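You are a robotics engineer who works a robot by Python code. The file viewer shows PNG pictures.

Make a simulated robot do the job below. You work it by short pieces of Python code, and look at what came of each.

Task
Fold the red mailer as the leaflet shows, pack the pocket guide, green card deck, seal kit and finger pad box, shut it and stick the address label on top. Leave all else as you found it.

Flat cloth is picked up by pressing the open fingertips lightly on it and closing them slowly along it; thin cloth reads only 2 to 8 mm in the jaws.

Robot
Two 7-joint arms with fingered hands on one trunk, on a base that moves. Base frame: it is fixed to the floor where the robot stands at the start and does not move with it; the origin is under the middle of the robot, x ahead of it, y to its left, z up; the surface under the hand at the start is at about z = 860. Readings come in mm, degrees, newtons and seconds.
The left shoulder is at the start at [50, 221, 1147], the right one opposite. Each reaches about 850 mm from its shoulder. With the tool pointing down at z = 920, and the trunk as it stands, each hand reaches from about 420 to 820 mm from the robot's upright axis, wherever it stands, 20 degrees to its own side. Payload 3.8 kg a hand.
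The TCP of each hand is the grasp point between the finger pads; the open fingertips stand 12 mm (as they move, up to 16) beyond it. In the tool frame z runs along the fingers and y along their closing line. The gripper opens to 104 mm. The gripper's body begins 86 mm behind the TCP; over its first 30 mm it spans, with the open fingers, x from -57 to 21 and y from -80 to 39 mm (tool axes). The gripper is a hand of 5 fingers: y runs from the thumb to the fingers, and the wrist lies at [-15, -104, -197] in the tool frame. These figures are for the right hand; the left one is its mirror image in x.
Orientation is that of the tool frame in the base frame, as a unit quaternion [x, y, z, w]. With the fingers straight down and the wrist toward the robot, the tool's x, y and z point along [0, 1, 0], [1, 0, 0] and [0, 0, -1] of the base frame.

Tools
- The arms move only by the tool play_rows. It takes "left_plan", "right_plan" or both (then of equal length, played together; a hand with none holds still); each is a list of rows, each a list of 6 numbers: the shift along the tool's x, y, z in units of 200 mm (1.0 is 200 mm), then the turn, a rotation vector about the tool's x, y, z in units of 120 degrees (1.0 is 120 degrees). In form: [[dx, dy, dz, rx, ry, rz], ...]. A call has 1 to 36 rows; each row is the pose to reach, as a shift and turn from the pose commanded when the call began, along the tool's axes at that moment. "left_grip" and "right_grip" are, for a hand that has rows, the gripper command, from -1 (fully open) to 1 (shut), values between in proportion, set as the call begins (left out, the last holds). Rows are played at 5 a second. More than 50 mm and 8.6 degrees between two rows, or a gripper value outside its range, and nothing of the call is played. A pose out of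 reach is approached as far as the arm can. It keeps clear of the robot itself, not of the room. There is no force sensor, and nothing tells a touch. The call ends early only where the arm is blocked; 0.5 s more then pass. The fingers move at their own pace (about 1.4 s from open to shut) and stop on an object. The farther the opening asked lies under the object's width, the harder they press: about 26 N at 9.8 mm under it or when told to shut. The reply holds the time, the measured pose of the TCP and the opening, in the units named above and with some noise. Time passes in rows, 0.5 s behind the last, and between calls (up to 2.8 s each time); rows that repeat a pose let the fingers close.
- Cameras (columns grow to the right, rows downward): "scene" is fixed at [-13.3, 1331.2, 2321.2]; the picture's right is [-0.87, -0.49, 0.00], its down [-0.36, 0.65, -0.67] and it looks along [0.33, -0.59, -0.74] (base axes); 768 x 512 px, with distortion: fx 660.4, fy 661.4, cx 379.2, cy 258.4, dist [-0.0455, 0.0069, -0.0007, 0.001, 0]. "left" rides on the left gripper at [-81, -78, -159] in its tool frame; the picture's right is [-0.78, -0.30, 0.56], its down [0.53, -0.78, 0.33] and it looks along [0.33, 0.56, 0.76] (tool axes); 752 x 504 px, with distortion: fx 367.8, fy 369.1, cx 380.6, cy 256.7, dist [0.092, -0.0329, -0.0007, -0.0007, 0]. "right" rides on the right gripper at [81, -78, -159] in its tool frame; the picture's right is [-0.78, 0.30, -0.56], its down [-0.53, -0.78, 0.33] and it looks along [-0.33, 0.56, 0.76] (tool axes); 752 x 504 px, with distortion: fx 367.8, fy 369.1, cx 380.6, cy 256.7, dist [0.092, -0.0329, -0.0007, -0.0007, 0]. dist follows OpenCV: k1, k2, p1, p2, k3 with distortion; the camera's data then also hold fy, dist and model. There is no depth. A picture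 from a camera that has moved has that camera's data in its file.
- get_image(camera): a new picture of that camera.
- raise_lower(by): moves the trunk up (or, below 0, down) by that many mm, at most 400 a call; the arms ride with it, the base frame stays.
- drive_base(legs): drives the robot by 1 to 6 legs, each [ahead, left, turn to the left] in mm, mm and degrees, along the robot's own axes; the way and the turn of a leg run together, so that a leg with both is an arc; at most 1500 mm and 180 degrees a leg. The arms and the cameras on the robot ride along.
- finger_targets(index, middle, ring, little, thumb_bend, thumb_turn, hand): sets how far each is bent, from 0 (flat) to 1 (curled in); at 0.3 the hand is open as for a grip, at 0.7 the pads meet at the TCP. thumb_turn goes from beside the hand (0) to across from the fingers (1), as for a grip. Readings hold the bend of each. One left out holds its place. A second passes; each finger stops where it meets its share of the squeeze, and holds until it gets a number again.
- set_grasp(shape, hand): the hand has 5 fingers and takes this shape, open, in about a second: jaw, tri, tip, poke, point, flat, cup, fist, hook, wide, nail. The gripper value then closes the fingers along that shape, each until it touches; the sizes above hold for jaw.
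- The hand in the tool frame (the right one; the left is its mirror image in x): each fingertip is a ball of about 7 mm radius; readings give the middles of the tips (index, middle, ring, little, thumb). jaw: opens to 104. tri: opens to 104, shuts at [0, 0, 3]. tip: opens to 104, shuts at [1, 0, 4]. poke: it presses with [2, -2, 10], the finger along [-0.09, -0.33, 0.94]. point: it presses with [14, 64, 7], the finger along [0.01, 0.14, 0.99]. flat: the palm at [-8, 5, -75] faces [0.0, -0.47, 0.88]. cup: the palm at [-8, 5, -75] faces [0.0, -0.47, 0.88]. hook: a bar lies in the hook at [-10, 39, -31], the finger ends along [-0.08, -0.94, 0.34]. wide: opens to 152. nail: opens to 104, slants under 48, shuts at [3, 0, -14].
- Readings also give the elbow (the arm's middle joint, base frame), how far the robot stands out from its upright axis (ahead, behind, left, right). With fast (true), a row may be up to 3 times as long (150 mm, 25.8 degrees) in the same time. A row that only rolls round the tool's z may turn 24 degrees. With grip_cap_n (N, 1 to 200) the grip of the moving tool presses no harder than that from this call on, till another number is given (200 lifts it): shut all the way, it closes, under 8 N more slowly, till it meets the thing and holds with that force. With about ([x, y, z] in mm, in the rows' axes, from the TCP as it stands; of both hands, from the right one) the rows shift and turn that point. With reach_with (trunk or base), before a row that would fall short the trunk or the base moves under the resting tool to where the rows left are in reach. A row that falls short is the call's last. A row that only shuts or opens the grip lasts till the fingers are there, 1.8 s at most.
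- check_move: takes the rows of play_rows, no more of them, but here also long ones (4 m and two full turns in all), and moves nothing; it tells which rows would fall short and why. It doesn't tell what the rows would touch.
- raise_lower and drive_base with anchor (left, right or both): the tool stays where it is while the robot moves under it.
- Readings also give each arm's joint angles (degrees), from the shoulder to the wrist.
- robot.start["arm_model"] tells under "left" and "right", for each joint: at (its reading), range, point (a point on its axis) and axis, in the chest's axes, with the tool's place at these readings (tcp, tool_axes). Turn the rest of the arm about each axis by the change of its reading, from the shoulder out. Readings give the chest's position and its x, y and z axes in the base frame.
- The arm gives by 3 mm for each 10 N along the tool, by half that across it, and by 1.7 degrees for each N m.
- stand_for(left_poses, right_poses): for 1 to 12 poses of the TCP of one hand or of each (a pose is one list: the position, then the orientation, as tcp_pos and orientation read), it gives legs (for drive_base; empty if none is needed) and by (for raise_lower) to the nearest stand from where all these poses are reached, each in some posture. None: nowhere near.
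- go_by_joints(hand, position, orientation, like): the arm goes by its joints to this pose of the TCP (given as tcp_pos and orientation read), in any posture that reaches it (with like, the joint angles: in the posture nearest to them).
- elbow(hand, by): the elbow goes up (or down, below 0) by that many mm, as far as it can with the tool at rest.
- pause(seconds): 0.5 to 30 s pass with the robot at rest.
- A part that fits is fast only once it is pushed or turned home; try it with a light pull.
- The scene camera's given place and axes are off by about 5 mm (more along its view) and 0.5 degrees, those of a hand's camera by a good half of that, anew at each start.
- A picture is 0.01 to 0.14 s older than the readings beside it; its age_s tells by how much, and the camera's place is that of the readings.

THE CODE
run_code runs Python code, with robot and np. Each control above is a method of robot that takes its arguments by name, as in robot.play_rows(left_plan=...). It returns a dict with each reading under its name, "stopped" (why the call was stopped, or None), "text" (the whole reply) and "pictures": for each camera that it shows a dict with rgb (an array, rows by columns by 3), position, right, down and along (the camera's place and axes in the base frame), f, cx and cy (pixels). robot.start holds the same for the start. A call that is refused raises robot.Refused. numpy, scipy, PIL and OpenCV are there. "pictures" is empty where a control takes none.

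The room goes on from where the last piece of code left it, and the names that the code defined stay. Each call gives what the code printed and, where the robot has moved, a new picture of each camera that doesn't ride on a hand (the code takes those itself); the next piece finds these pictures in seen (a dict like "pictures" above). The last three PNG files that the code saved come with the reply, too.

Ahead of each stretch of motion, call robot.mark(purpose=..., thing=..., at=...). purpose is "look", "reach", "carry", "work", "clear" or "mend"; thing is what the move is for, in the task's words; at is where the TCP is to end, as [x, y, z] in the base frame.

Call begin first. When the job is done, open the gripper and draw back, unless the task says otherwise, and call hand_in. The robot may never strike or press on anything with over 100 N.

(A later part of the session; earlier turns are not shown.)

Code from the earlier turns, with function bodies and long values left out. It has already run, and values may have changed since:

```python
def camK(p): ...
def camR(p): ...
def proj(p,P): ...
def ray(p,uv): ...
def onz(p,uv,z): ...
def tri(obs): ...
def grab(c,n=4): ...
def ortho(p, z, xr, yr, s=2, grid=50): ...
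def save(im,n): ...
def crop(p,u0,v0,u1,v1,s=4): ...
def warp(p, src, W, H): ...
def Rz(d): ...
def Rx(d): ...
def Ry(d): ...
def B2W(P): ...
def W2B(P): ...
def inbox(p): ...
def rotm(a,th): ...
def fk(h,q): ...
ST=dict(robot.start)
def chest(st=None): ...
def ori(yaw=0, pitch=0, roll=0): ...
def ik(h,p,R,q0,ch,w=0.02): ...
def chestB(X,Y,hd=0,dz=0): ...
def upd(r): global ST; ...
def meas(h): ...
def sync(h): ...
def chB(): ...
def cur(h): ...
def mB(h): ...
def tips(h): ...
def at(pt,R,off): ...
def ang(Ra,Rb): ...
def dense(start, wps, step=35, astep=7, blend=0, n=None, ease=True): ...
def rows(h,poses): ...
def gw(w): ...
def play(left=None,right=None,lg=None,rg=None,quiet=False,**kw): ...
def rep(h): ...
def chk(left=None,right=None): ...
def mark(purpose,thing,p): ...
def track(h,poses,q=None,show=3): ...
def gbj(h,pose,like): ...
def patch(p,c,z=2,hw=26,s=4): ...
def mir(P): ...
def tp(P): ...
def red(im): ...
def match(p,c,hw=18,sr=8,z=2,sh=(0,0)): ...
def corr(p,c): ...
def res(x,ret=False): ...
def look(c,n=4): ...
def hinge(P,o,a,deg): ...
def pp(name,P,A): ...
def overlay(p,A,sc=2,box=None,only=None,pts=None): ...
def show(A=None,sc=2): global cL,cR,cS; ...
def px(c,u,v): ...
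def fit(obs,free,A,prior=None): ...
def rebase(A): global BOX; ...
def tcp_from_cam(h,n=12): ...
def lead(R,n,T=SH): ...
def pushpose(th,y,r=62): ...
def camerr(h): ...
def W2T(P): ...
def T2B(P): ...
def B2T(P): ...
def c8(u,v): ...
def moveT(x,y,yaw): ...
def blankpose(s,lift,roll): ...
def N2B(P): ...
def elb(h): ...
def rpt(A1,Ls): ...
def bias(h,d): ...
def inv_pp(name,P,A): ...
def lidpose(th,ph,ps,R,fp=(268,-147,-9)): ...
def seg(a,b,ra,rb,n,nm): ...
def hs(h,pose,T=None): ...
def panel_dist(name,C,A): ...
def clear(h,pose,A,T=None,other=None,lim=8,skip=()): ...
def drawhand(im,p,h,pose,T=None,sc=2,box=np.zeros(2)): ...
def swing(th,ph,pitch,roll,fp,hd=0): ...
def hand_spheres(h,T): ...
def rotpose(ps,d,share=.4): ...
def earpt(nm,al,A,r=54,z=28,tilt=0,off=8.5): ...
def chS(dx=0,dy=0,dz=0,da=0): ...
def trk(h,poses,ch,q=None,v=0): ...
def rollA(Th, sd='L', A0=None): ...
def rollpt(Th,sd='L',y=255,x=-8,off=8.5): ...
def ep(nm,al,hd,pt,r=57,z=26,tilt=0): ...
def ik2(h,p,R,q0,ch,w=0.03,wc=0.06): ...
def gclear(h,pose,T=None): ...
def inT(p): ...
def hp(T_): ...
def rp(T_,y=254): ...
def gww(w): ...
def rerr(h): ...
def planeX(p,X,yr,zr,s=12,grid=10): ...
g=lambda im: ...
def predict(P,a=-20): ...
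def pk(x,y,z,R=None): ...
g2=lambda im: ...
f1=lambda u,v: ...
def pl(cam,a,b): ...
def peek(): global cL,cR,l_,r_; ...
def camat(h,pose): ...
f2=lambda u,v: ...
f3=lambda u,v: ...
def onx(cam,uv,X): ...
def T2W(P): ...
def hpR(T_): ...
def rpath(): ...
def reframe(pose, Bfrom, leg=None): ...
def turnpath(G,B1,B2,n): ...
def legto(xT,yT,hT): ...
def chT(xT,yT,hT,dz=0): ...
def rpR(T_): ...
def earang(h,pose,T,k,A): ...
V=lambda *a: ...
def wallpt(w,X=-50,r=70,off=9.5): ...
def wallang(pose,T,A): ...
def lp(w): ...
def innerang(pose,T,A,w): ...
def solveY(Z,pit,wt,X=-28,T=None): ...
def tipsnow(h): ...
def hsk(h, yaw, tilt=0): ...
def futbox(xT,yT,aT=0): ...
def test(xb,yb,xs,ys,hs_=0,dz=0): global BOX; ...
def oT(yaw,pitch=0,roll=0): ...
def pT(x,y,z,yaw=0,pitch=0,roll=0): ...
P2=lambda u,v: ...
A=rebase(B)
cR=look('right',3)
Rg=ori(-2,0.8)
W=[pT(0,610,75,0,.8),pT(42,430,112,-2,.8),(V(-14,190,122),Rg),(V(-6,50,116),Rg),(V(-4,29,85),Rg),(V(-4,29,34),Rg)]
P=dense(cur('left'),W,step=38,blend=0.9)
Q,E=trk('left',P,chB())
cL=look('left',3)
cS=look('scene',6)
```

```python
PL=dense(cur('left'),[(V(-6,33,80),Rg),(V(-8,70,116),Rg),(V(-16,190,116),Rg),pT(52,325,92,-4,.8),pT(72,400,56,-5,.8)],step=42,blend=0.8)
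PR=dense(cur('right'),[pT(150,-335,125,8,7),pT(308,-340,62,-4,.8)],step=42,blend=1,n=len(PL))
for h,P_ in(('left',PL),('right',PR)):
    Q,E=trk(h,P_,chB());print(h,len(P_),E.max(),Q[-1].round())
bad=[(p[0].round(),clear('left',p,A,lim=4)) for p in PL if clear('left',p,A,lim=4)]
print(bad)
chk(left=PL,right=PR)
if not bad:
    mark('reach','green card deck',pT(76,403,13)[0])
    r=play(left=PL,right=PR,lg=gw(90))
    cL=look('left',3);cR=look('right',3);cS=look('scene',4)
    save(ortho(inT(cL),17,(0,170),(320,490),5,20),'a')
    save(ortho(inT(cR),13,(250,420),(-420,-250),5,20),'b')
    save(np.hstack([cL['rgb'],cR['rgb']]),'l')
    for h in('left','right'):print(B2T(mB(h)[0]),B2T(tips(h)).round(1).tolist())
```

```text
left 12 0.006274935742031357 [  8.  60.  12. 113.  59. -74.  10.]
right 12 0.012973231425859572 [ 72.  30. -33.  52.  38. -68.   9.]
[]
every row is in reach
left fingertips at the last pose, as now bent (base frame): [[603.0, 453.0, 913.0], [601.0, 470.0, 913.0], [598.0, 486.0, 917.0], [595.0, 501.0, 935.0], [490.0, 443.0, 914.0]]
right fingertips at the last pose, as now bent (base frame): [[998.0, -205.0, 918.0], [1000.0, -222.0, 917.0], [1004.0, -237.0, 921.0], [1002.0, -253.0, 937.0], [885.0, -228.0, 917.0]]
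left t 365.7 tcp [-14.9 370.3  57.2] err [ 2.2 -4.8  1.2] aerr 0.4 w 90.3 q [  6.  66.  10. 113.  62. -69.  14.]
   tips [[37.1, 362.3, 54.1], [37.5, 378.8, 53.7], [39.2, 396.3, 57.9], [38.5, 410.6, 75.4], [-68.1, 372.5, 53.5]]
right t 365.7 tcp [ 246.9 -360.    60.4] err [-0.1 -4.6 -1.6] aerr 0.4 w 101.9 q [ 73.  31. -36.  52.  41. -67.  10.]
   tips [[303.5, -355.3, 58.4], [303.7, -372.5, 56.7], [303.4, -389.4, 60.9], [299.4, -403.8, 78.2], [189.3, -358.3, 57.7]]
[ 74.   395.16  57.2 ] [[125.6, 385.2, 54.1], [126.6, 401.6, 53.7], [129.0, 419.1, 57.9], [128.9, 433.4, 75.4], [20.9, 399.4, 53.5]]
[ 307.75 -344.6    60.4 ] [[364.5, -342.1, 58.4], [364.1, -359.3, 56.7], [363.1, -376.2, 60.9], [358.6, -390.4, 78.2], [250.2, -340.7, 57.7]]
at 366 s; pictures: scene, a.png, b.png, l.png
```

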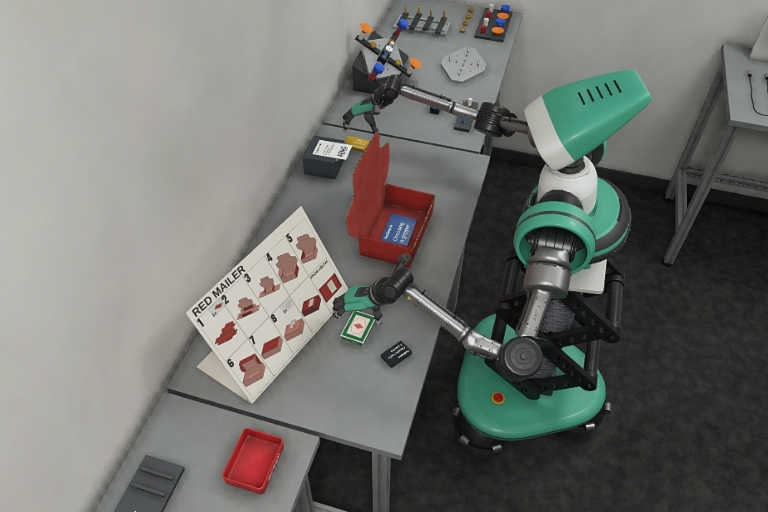

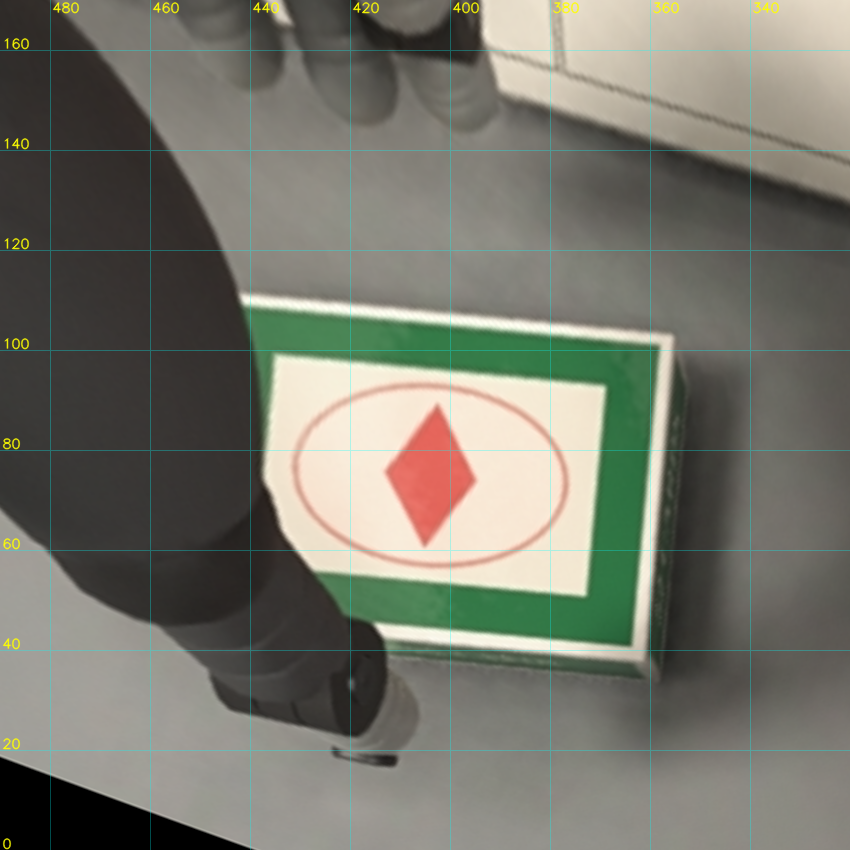

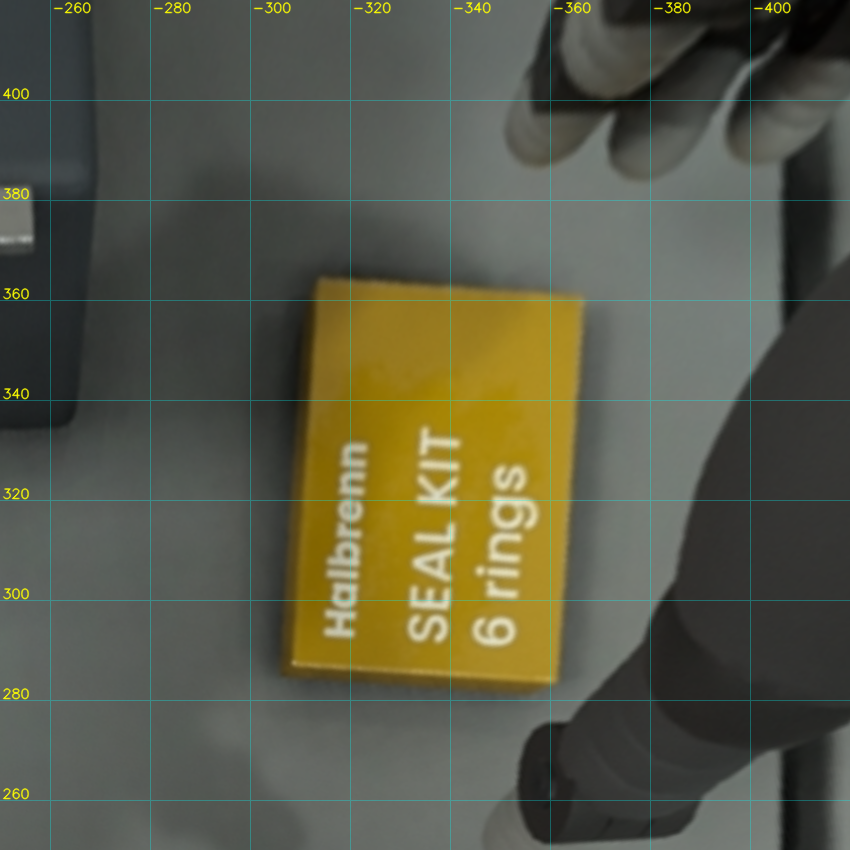

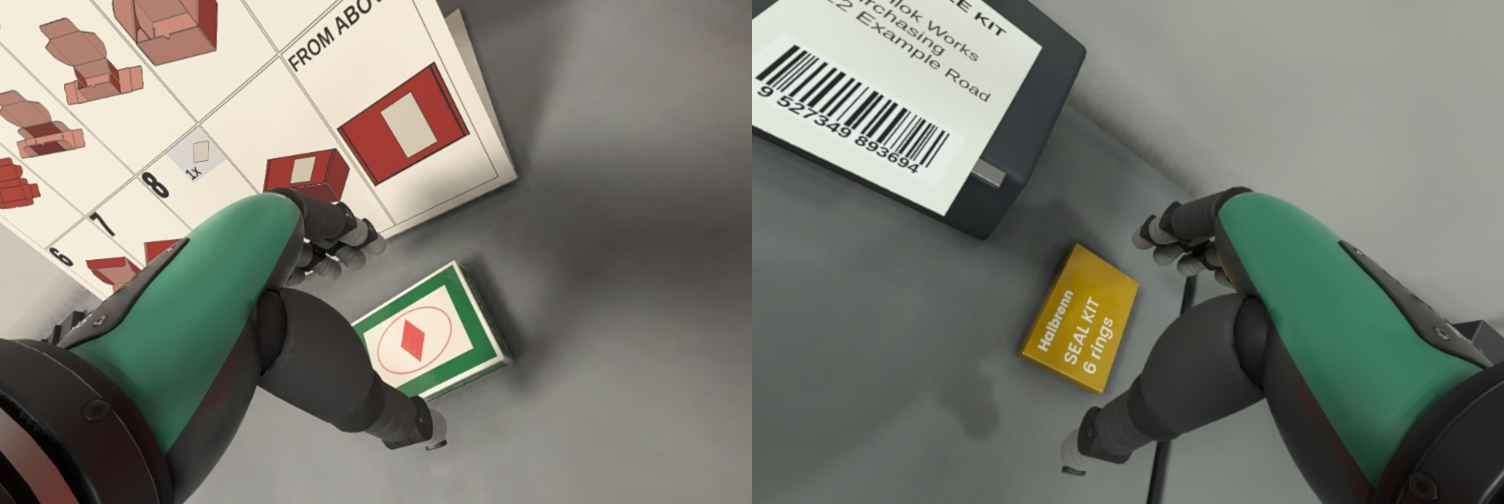

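```python
cR_h=cR; cL_leaf=cL
mark('reach','seal kit',pT(326,-336,11)[0])
r=upd(robot.set_grasp(shape='tri',hand='right'))
print(ST['right_bend'],ST['right_fingertips'],ST['right_grip_width'])
mark('reach','green card deck',pT(75,402,13)[0])
PL=dense(cur('left'),[pT(73.5,403,32,-5,.8),pT(73.5,403,12.5,-5,.8)],n=4)
PR=dense(cur('right'),[pT(325,-335,38,-4,.8),pT(326,-335,16,-4,.8)],n=4)
r=play(left=PL,right=PR)
cL=look('left',3);cR=look('right',4)
save(ortho(inT(cL),17,(0,170),(320,490),5,20),'a')
save(ortho(inT(cR),8.3,(250,420),(-420,-250),5,20),'b')
save(crop(cR,150,150,450,500,3),'r')
for h in('left','right'):print(B2T(mB(h)[0]),B2T(tips(h)).round(1).tolist())
```

```text
[0.3, 0.3, 0.93, 0.93, 0.34, 0.97] [[9.8, 58.4, 3.1], [-9.7, 59.0, 4.5], [-25.2, -6.7, -51.9], [-37.5, -8.3, -56.2], [0.5, -61.0, 1.6]] 98.2
left t 368.0 tcp [-15.6 376.6  14.6] err [ 0.1 -1.5  2.1] aerr 0.1 w 90.3 q [  2.  63.   9. 111.  59. -64.  11.]
   tips [[36.3, 368.2, 11.6], [36.8, 384.7, 11.1], [38.7, 402.2, 15.3], [38.1, 416.6, 32.8], [-68.8, 379.3, 10.9]]
right t 368.0 tcp [ 263.7 -353.    14.5] err [-1.1 -3.3 -1.5] aerr 0.4 w 98.2 q [ 74.  25. -37.  40.  40. -59.   6.]
   tips [[322.5, -345.4, 11.9], [322.4, -364.9, 10.6], [255.0, -378.0, 69.8], [254.7, -388.2, 76.9], [202.8, -350.3, 12.3]]
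[ 73.51 401.53  14.6 ] [[125.0, 391.1, 11.6], [126.2, 407.6, 11.1], [128.7, 425.0, 15.3], [128.7, 439.4, 32.8], [20.5, 406.2, 10.9]]
[ 324.8  -338.24   14.5 ] [[383.8, -332.9, 11.9], [382.9, -352.4, 10.6], [315.2, -362.9, 69.8], [314.4, -373.0, 76.9], [264.0, -333.2, 12.3]]
at 368 s; pictures: scene, a.png, b.png, r.png
```

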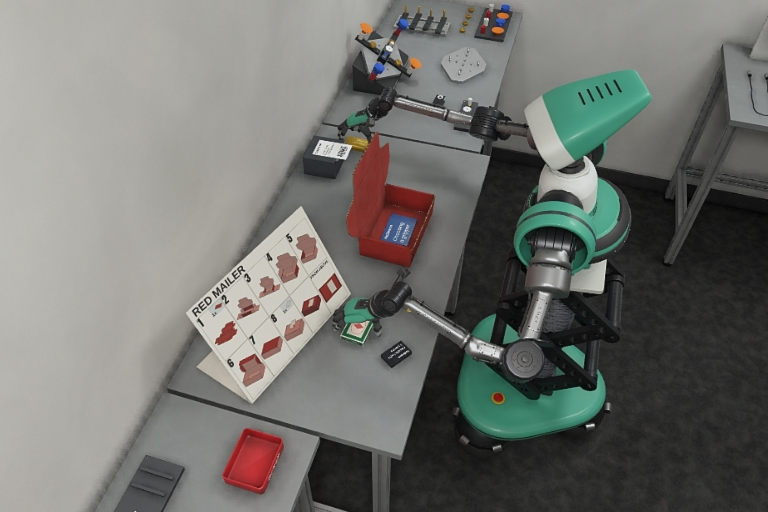

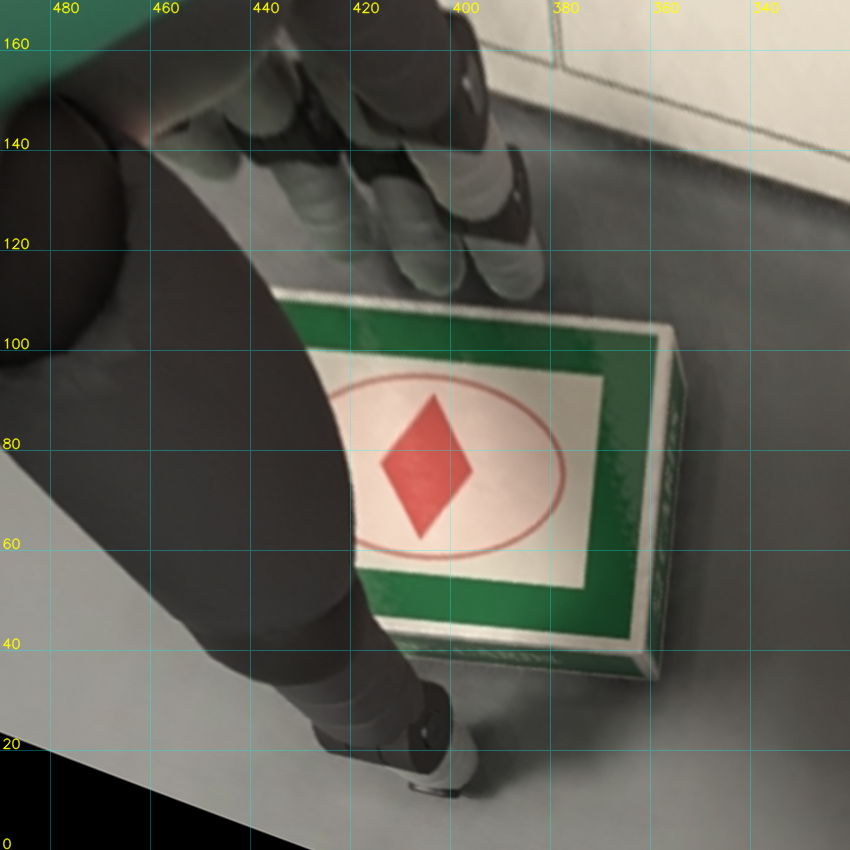

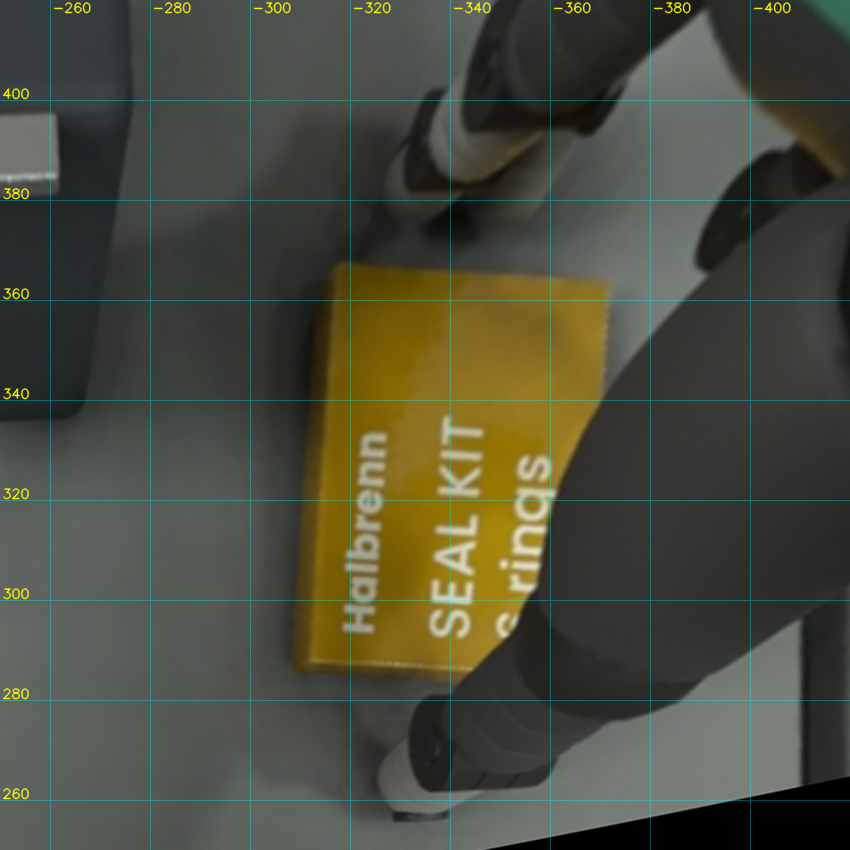

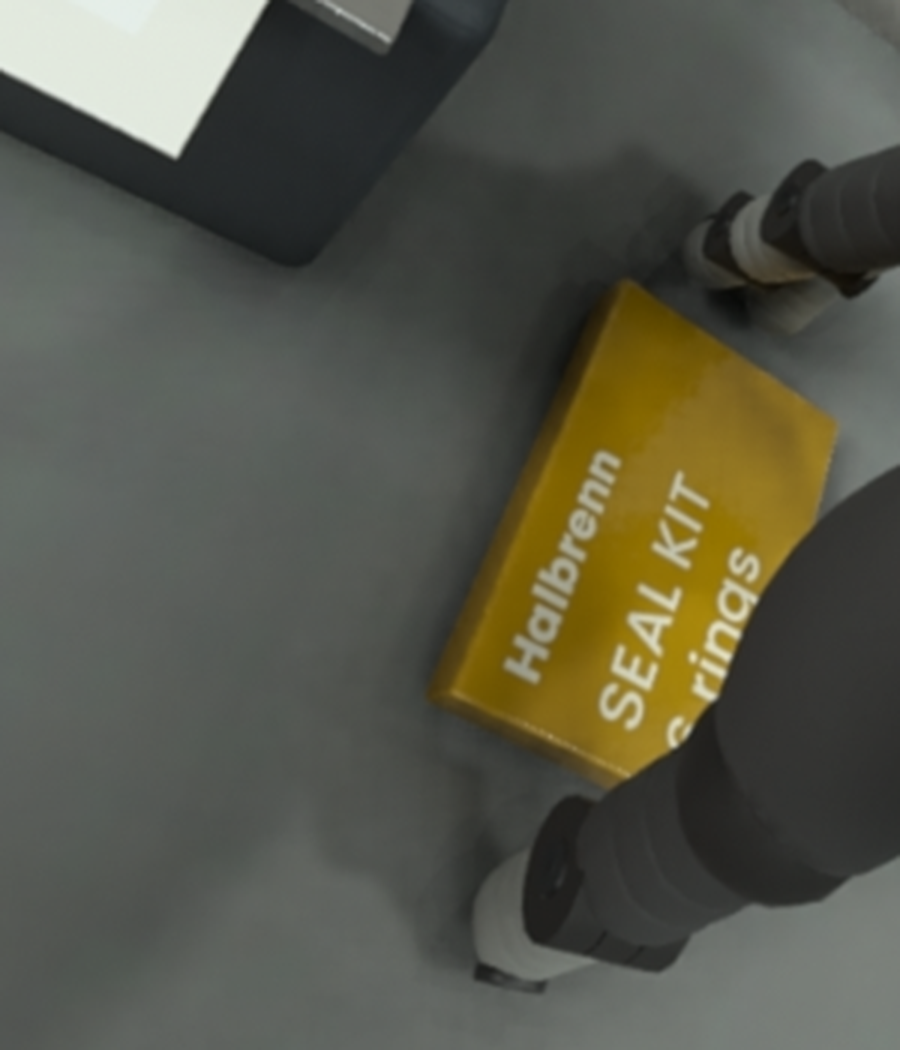

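```python
pl=pT(75.5,403,11.5,-5,.8);pr=pT(327,-336,13,-4,1.0)
r=play(left=[pl],right=[pr])
for h in('left','right'):print(B2T(mB(h)[0]),B2T(tips(h)).round(1).tolist())
r=play(left=[pl],right=[pr],lg=1,rg=1,grip_cap_n=18)
for h in('left','right'):print(B2T(mB(h)[0]),B2T(tips(h)).round(1).tolist(),ST[h+'_fingertips'])
cL=look('left',3);cR=look('right',4)
save(np.hstack([crop(cL,250,150,600,480,2.5),crop(cR,150,150,500,480,2.5)]),'r')
```

```text
left t 368.5 tcp [-13.6 377.   12.4] err [ 0.1 -1.2  0.9] aerr 0.1 w 90.3 q [  3.  63.   8. 111.  59. -64.  11.]
   tips [[38.3, 368.5, 9.3], [38.8, 385.0, 8.8], [40.7, 402.5, 13.0], [40.2, 416.9, 30.5], [-66.8, 379.6, 8.8]]
right t 368.5 tcp [ 265.8 -353.7   10.6] err [-0.  -3.  -2.4] aerr 0.5 w 98.3 q [ 74.  25. -37.  38.  40. -58.   5.]
   tips [[324.6, -346.1, 8.0], [324.5, -365.6, 6.7], [257.1, -378.7, 65.9], [256.8, -388.9, 73.0], [204.9, -351.0, 8.4]]
[ 75.52 401.79  12.4 ] [[127.0, 391.4, 9.3], [128.2, 407.8, 8.8], [130.7, 425.3, 13.0], [130.8, 439.6, 30.5], [22.5, 406.4, 8.8]]
[ 326.87 -339.02   10.6 ] [[385.9, -333.6, 8.0], [385.0, -353.1, 6.7], [317.3, -363.7, 65.9], [316.5, -373.8, 73.0], [266.1, -334.0, 8.4]]
left t 370.8 tcp [-13.6 377.1  12.7] err [ 0.1 -1.1  1.2] aerr 0.1 w 59.9 q [  3.  63.   8. 111.  59. -64.  11.]
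   tips [[21.5, 369.5, 9.0], [21.9, 386.5, 8.4], [22.8, 402.9, 12.8], [19.6, 418.4, 25.9], [-53.2, 377.9, 8.4]]
right t 370.8 tcp [ 266.4 -353.5   11.3] err [ 0.5 -2.8 -1.7] aerr 0.4 w 73.8 q [ 74.  25. -37.  39.  40. -58.   6.]
   tips [[311.6, -346.0, 7.9], [312.1, -364.3, 8.3], [256.4, -377.7, 75.6], [256.6, -389.2, 80.2], [222.6, -352.4, 6.9]]
[ 75.54 401.89  12.7 ] [[110.3, 393.0, 9.0], [111.4, 409.9, 8.4], [112.9, 426.3, 12.8], [110.3, 441.9, 25.9], [36.0, 404.2, 8.4]] [[-5.8, 35.4, 4.3], [11.2, 34.9, 4.8], [27.6, 35.0, 0.5], [43.0, 31.3, -12.7], [-1.2, -39.7, 3.7]]
[ 327.43 -338.84   11.3 ] [[373.0, -333.0, 7.9], [372.8, -351.4, 8.3], [316.6, -362.6, 75.6], [316.4, -374.1, 80.2], [283.8, -336.0, 6.9]] [[9.2, 44.9, 4.1], [-9.1, 46.1, 3.7], [-24.3, -8.0, -64.5], [-35.8, -7.3, -69.1], [-0.5, -43.8, 3.7]]
at 371 s; pictures: scene, r.png
```

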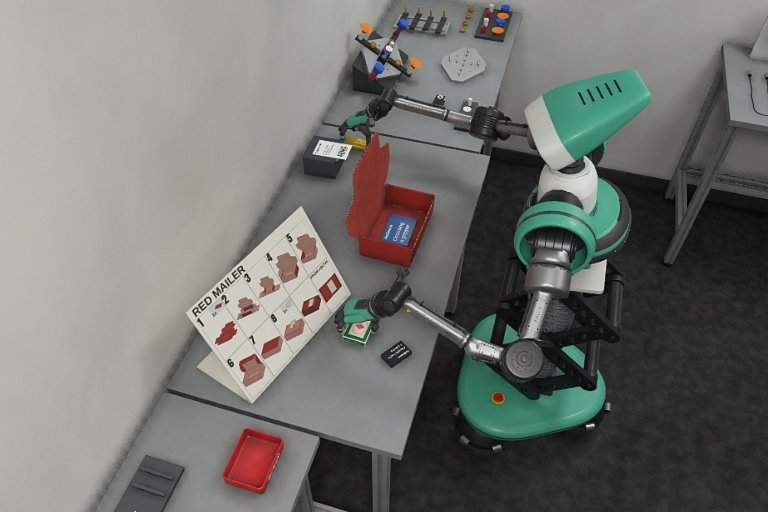

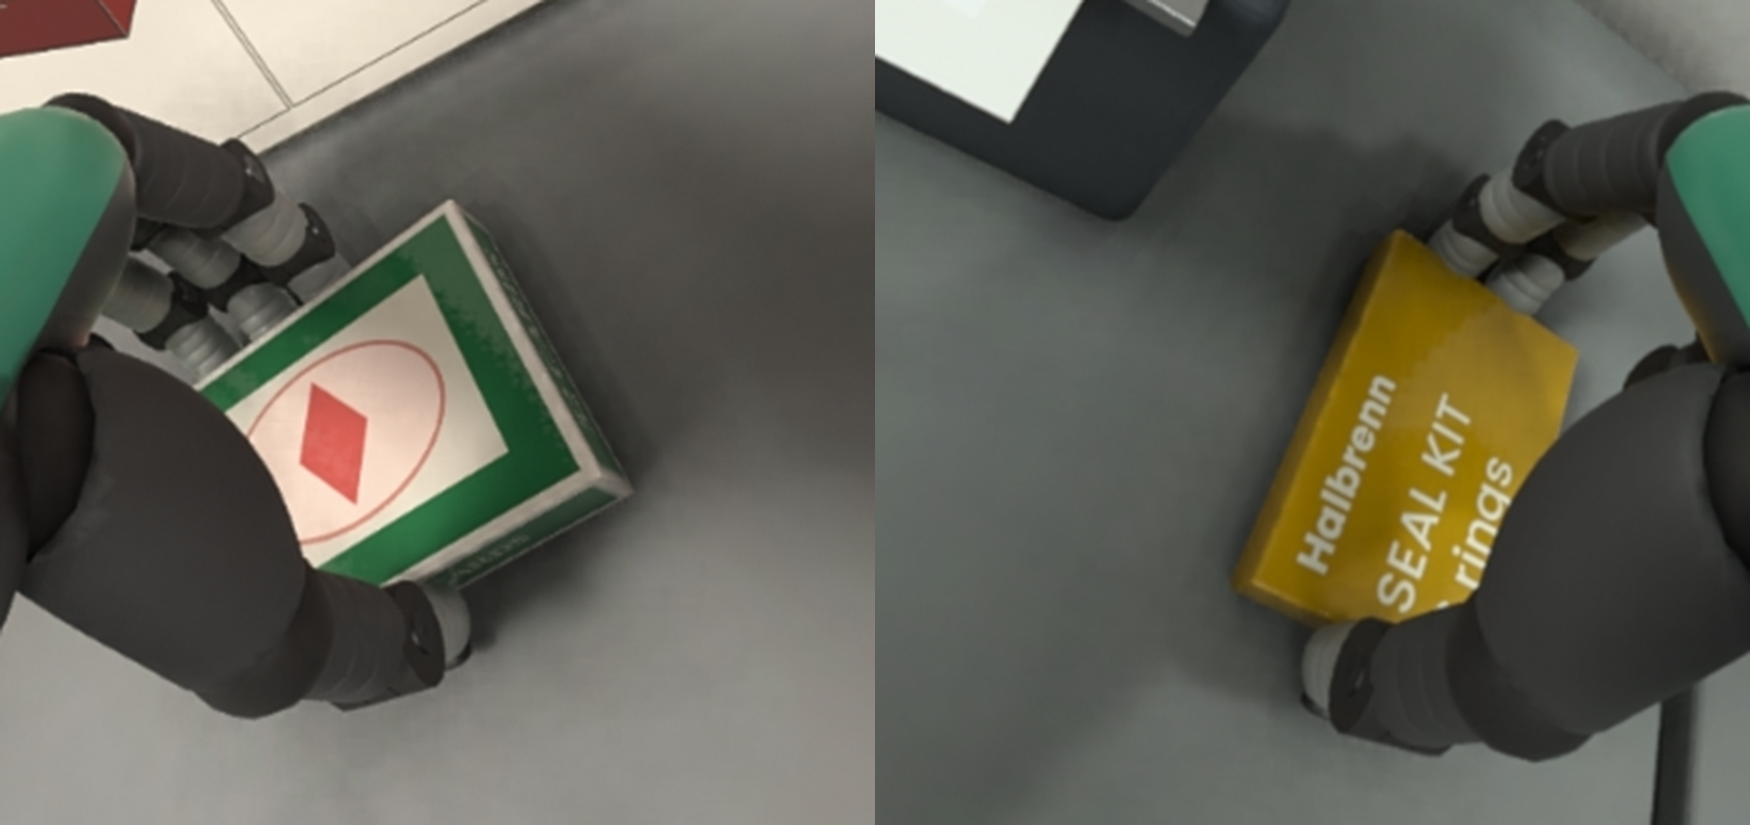

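```python
Rd=ori(0,0.8)
PL=[pT(75.5,403,17,-5,.8)]+dense(pT(75.5,403,17,-5,.8),[pT(72,395,55,-5,.8),pT(54,320,105,-4,.8),(V(-14,190,122),Rd),(V(-8,50,116),Rd),(V(-6,28,80),Rd),(V(-6,28,30),Rd)],step=40,blend=0.8)
PR=[pT(327,-336,z,-4,1.0) for z in(15,18,22,26,30)]
bad=[(p[0].round(),clear('left',p,A,lim=4)) for p in PL if clear('left',p,A,lim=4)]
print(len(PL),bad)
if not bad:
    mark('carry','green card deck',V(-4,26,23))
    r=play(left=PL,right=PR)
    cL=look('left',3);cR=look('right',4)
    save(np.hstack([crop(cL,250,100,700,480,2.2),crop(cR,100,100,550,480,2.2)]),'r')
    save(ortho(inbox(cL),8.5,(-90,90),(-130,130),4,20),'a')
    print(ST['right_fingertips'],ST['right_grip_width'])
```

```text
14 []
left t 374.1 tcp [-3.9 27.2 29.1] err [ 2.1 -0.8 -0.9] aerr 0.3 w 58.8 q [ 51.  29. -52. 118.  22. -96.  56.]
   tips [[31.6, 21.5, 25.4], [31.1, 38.5, 25.0], [31.1, 54.7, 29.3], [27.1, 70.2, 42.5], [-43.5, 25.9, 24.7]]
right t 374.1 tcp [ 265.9 -354.4   28.1] err [ 0.1 -3.8 -1.9] aerr 0.4 w 73.8 q [ 74.  26. -36.  41.  40. -60.   6.]
   tips [[311.1, -346.9, 24.7], [311.7, -365.2, 25.1], [260.2, -379.8, 93.3], [258.2, -391.1, 98.0], [222.2, -353.3, 23.7]]
[[9.2, 44.9, 4.1], [-9.1, 46.1, 3.7], [-25.4, -3.7, -65.3], [-36.7, -5.2, -70.1], [-0.5, -43.8, 3.7]] 73.8
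at 374 s; pictures: scene, r.png, a.png
```

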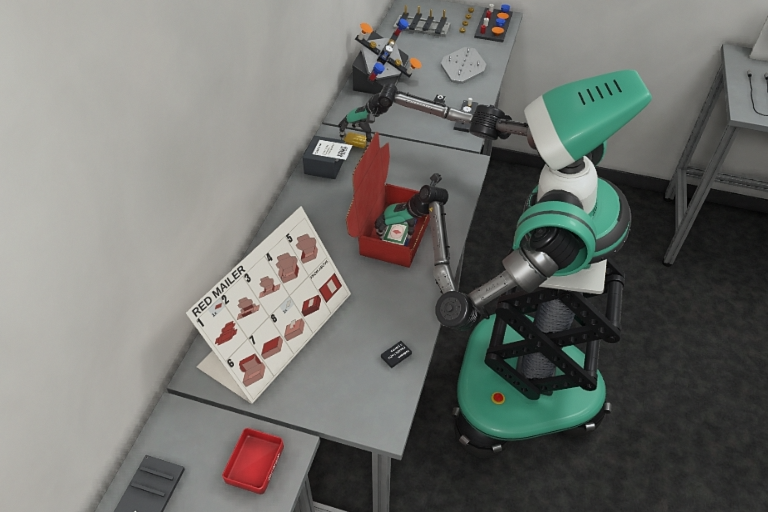

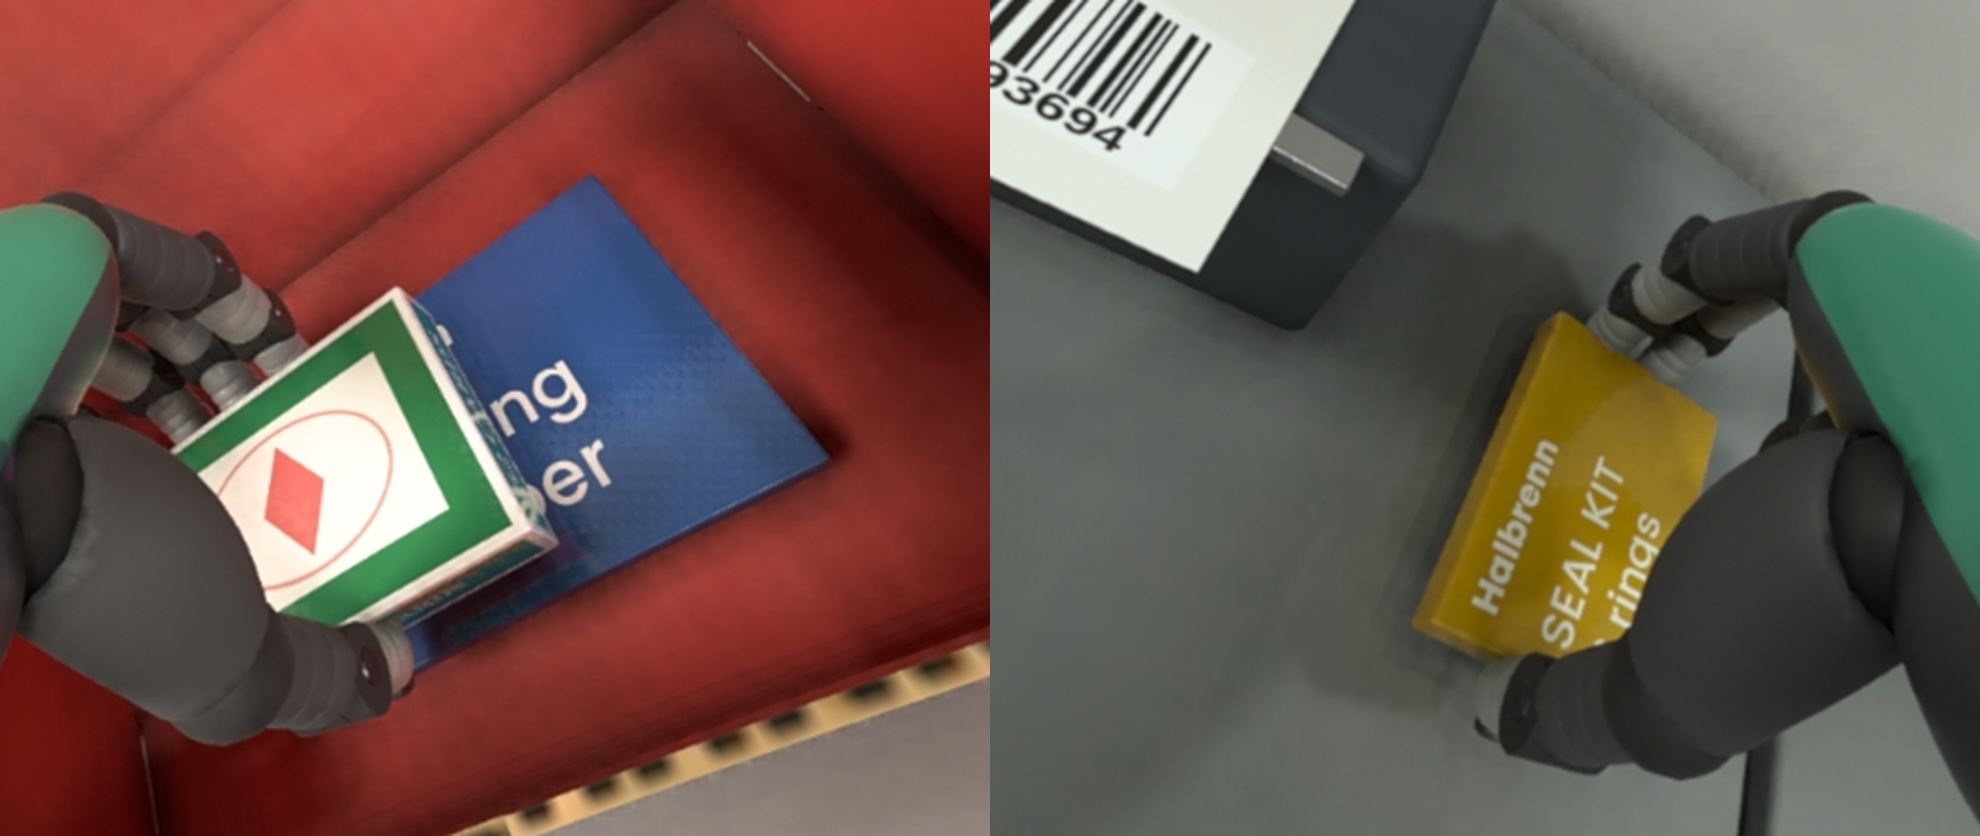

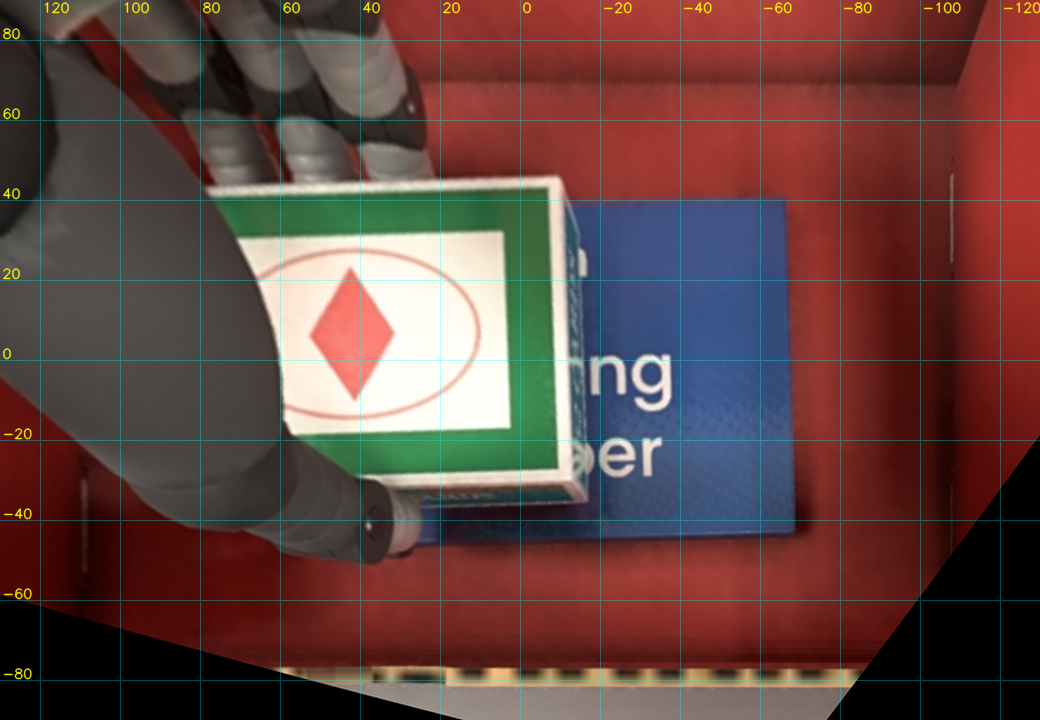

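```python
r=play(left=[(V(-6,28,25),Rd),(V(-6,28,22.8),Rd)])
mark('clear','green card deck',V(-8,50,116))
r=play(left=[cur('left')],lg=gw(78))
print(ST['left_grip_width'],ST['left_fingertips'])
Rk=ori(0,1.0)
PR=dense(cur('right'),[pT(300,-338,55,-4,1),pT(190,-332,90,-3,1),pT(78,-262,118,-2,1),(V(-9,-150,120),Rk),(V(-7,-66,114),Rk),(V(-6,-48,80),Rk),(V(-6,-48,29),Rk)],step=40,blend=0.8)
PL=dense(cur('left'),[(V(-6,31,80),Rd),(V(-8,70,116),Rd),(V(-16,190,116),Rd),pT(10,350,92,-20,.8),pT(-44,450,52,-34,.8)],step=40,blend=0.8,n=15)
PL=PL+[PL[-1]]*(len(PR)-len(PL))
bad=[]
for a,b in zip(PL,PR):
    c=clear('left',a,A,lim=3,other=hs('right',b));d=clear('right',b,A,lim=3)
    if c or d: bad.append((a[0].round(),b[0].round(),c,d))
print(len(PL),len(PR),bad)
for h,P_ in(('left',PL),('right',PR)):
    Q,E=trk(h,P_,chB());print(h,len(P_),E.max(),Q[-1].round(),Q[:,3].max())
chk(left=PL,right=PR)
```

```text
left t 375.0 tcp [-3.3 26.6 22.6] err [ 2.7 -1.4 -0.2] aerr 0.3 w 57.1 q [ 50.  29. -52. 118.  21. -95.  56.]
   tips [[30.3, 20.7, 19.5], [31.3, 36.4, 19.5], [31.7, 54.0, 22.8], [27.7, 69.6, 36.0], [-44.1, 26.0, 19.1]]
left t 376.4 tcp [-3.6 25.7 22.5] err [ 2.4 -2.3 -0.3] aerr 0.3 w 77.7 q [ 50.  29. -52. 118.  21. -95.  56.]
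   tips [[42.3, 20.2, 19.4], [41.6, 36.8, 19.2], [42.5, 52.7, 23.5], [44.2, 68.9, 36.6], [-51.6, 25.9, 18.9]]
77.7 [[-5.6, 45.8, 3.9], [11.0, 45.1, 4.2], [26.9, 46.1, -0.1], [43.1, 48.1, -13.1], [0.3, -48.1, 2.7]]
16 16 []
left 16 0.009070104533298227 [-10.  45.  45. 114.  80. -91. -38.] 129.78120242183107
right 16 0.0052245491428370375 [  55.   25.  -58.  116.   20. -100.   64.] 127.6625428458837
every row is in reach
left fingertips at the last pose, as now bent (base frame): [[463.0, 451.0, 909.0], [469.0, 467.0, 909.0], [475.0, 482.0, 913.0], [482.0, 496.0, 927.0], [377.0, 490.0, 909.0]]
right fingertips at the last pose, as now bent (base frame): [[680.0, 53.0, 885.0], [684.0, 36.0, 885.0], [637.0, 10.0, 954.0], [637.0, -2.0, 958.0], [594.0, 28.0, 885.0]]
at 376 s; pictures: scene
```

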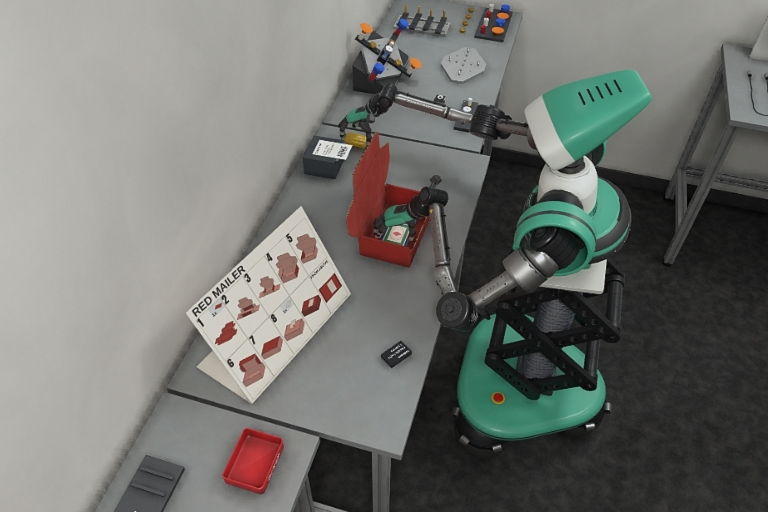

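```python
mark('carry','seal kit',V(-6,-50,21))
r=play(left=PL,right=PR)
cL=look('left',3);cR=look('right',4)
save(np.hstack([crop(cL,250,100,700,480,2.2),crop(cR,50,100,500,480,2.2)]),'r')
save(ortho(inbox(cR),25,(-90,90),(-130,130),4,20),'a')
save(ortho(inT(cL),15,(-120,30),(380,530),5,10),'b')
print(ST['right_fingertips'],ST['right_grip_width'],B2T(mB('left')[0]))
```

```text
left t 380.2 tcp [-133.8  418.1   53.6] err [ 1.1 -2.5  1.6] aerr 0.4 w 77.3 q [-15.  49.  45. 114.  83. -86. -36.]
   tips [[-97.6, 389.4, 50.3], [-89.5, 403.9, 50.1], [-80.4, 417.0, 54.4], [-71.0, 430.6, 68.0], [-173.6, 443.0, 50.3]]
right t 380.2 tcp [ -7.5 -49.7  28.9] err [-1.5 -1.7 -0.1] aerr 0.3 w 73.5 q [ 55.  25. -59. 116.  21. -99.  65.]
   tips [[37.4, -40.5, 25.6], [37.9, -59.2, 25.0], [-12.3, -75.5, 94.0], [-13.9, -86.8, 98.7], [-51.3, -50.2, 24.5]]
[[9.2, 44.9, 4.1], [-9.5, 45.4, 4.6], [-25.4, -3.7, -65.3], [-36.7, -5.2, -70.1], [-0.5, -43.8, 3.7]] 73.5 [-42.97 447.49  53.6 ]
at 380 s; pictures: scene, r.png, a.png, b.png
```

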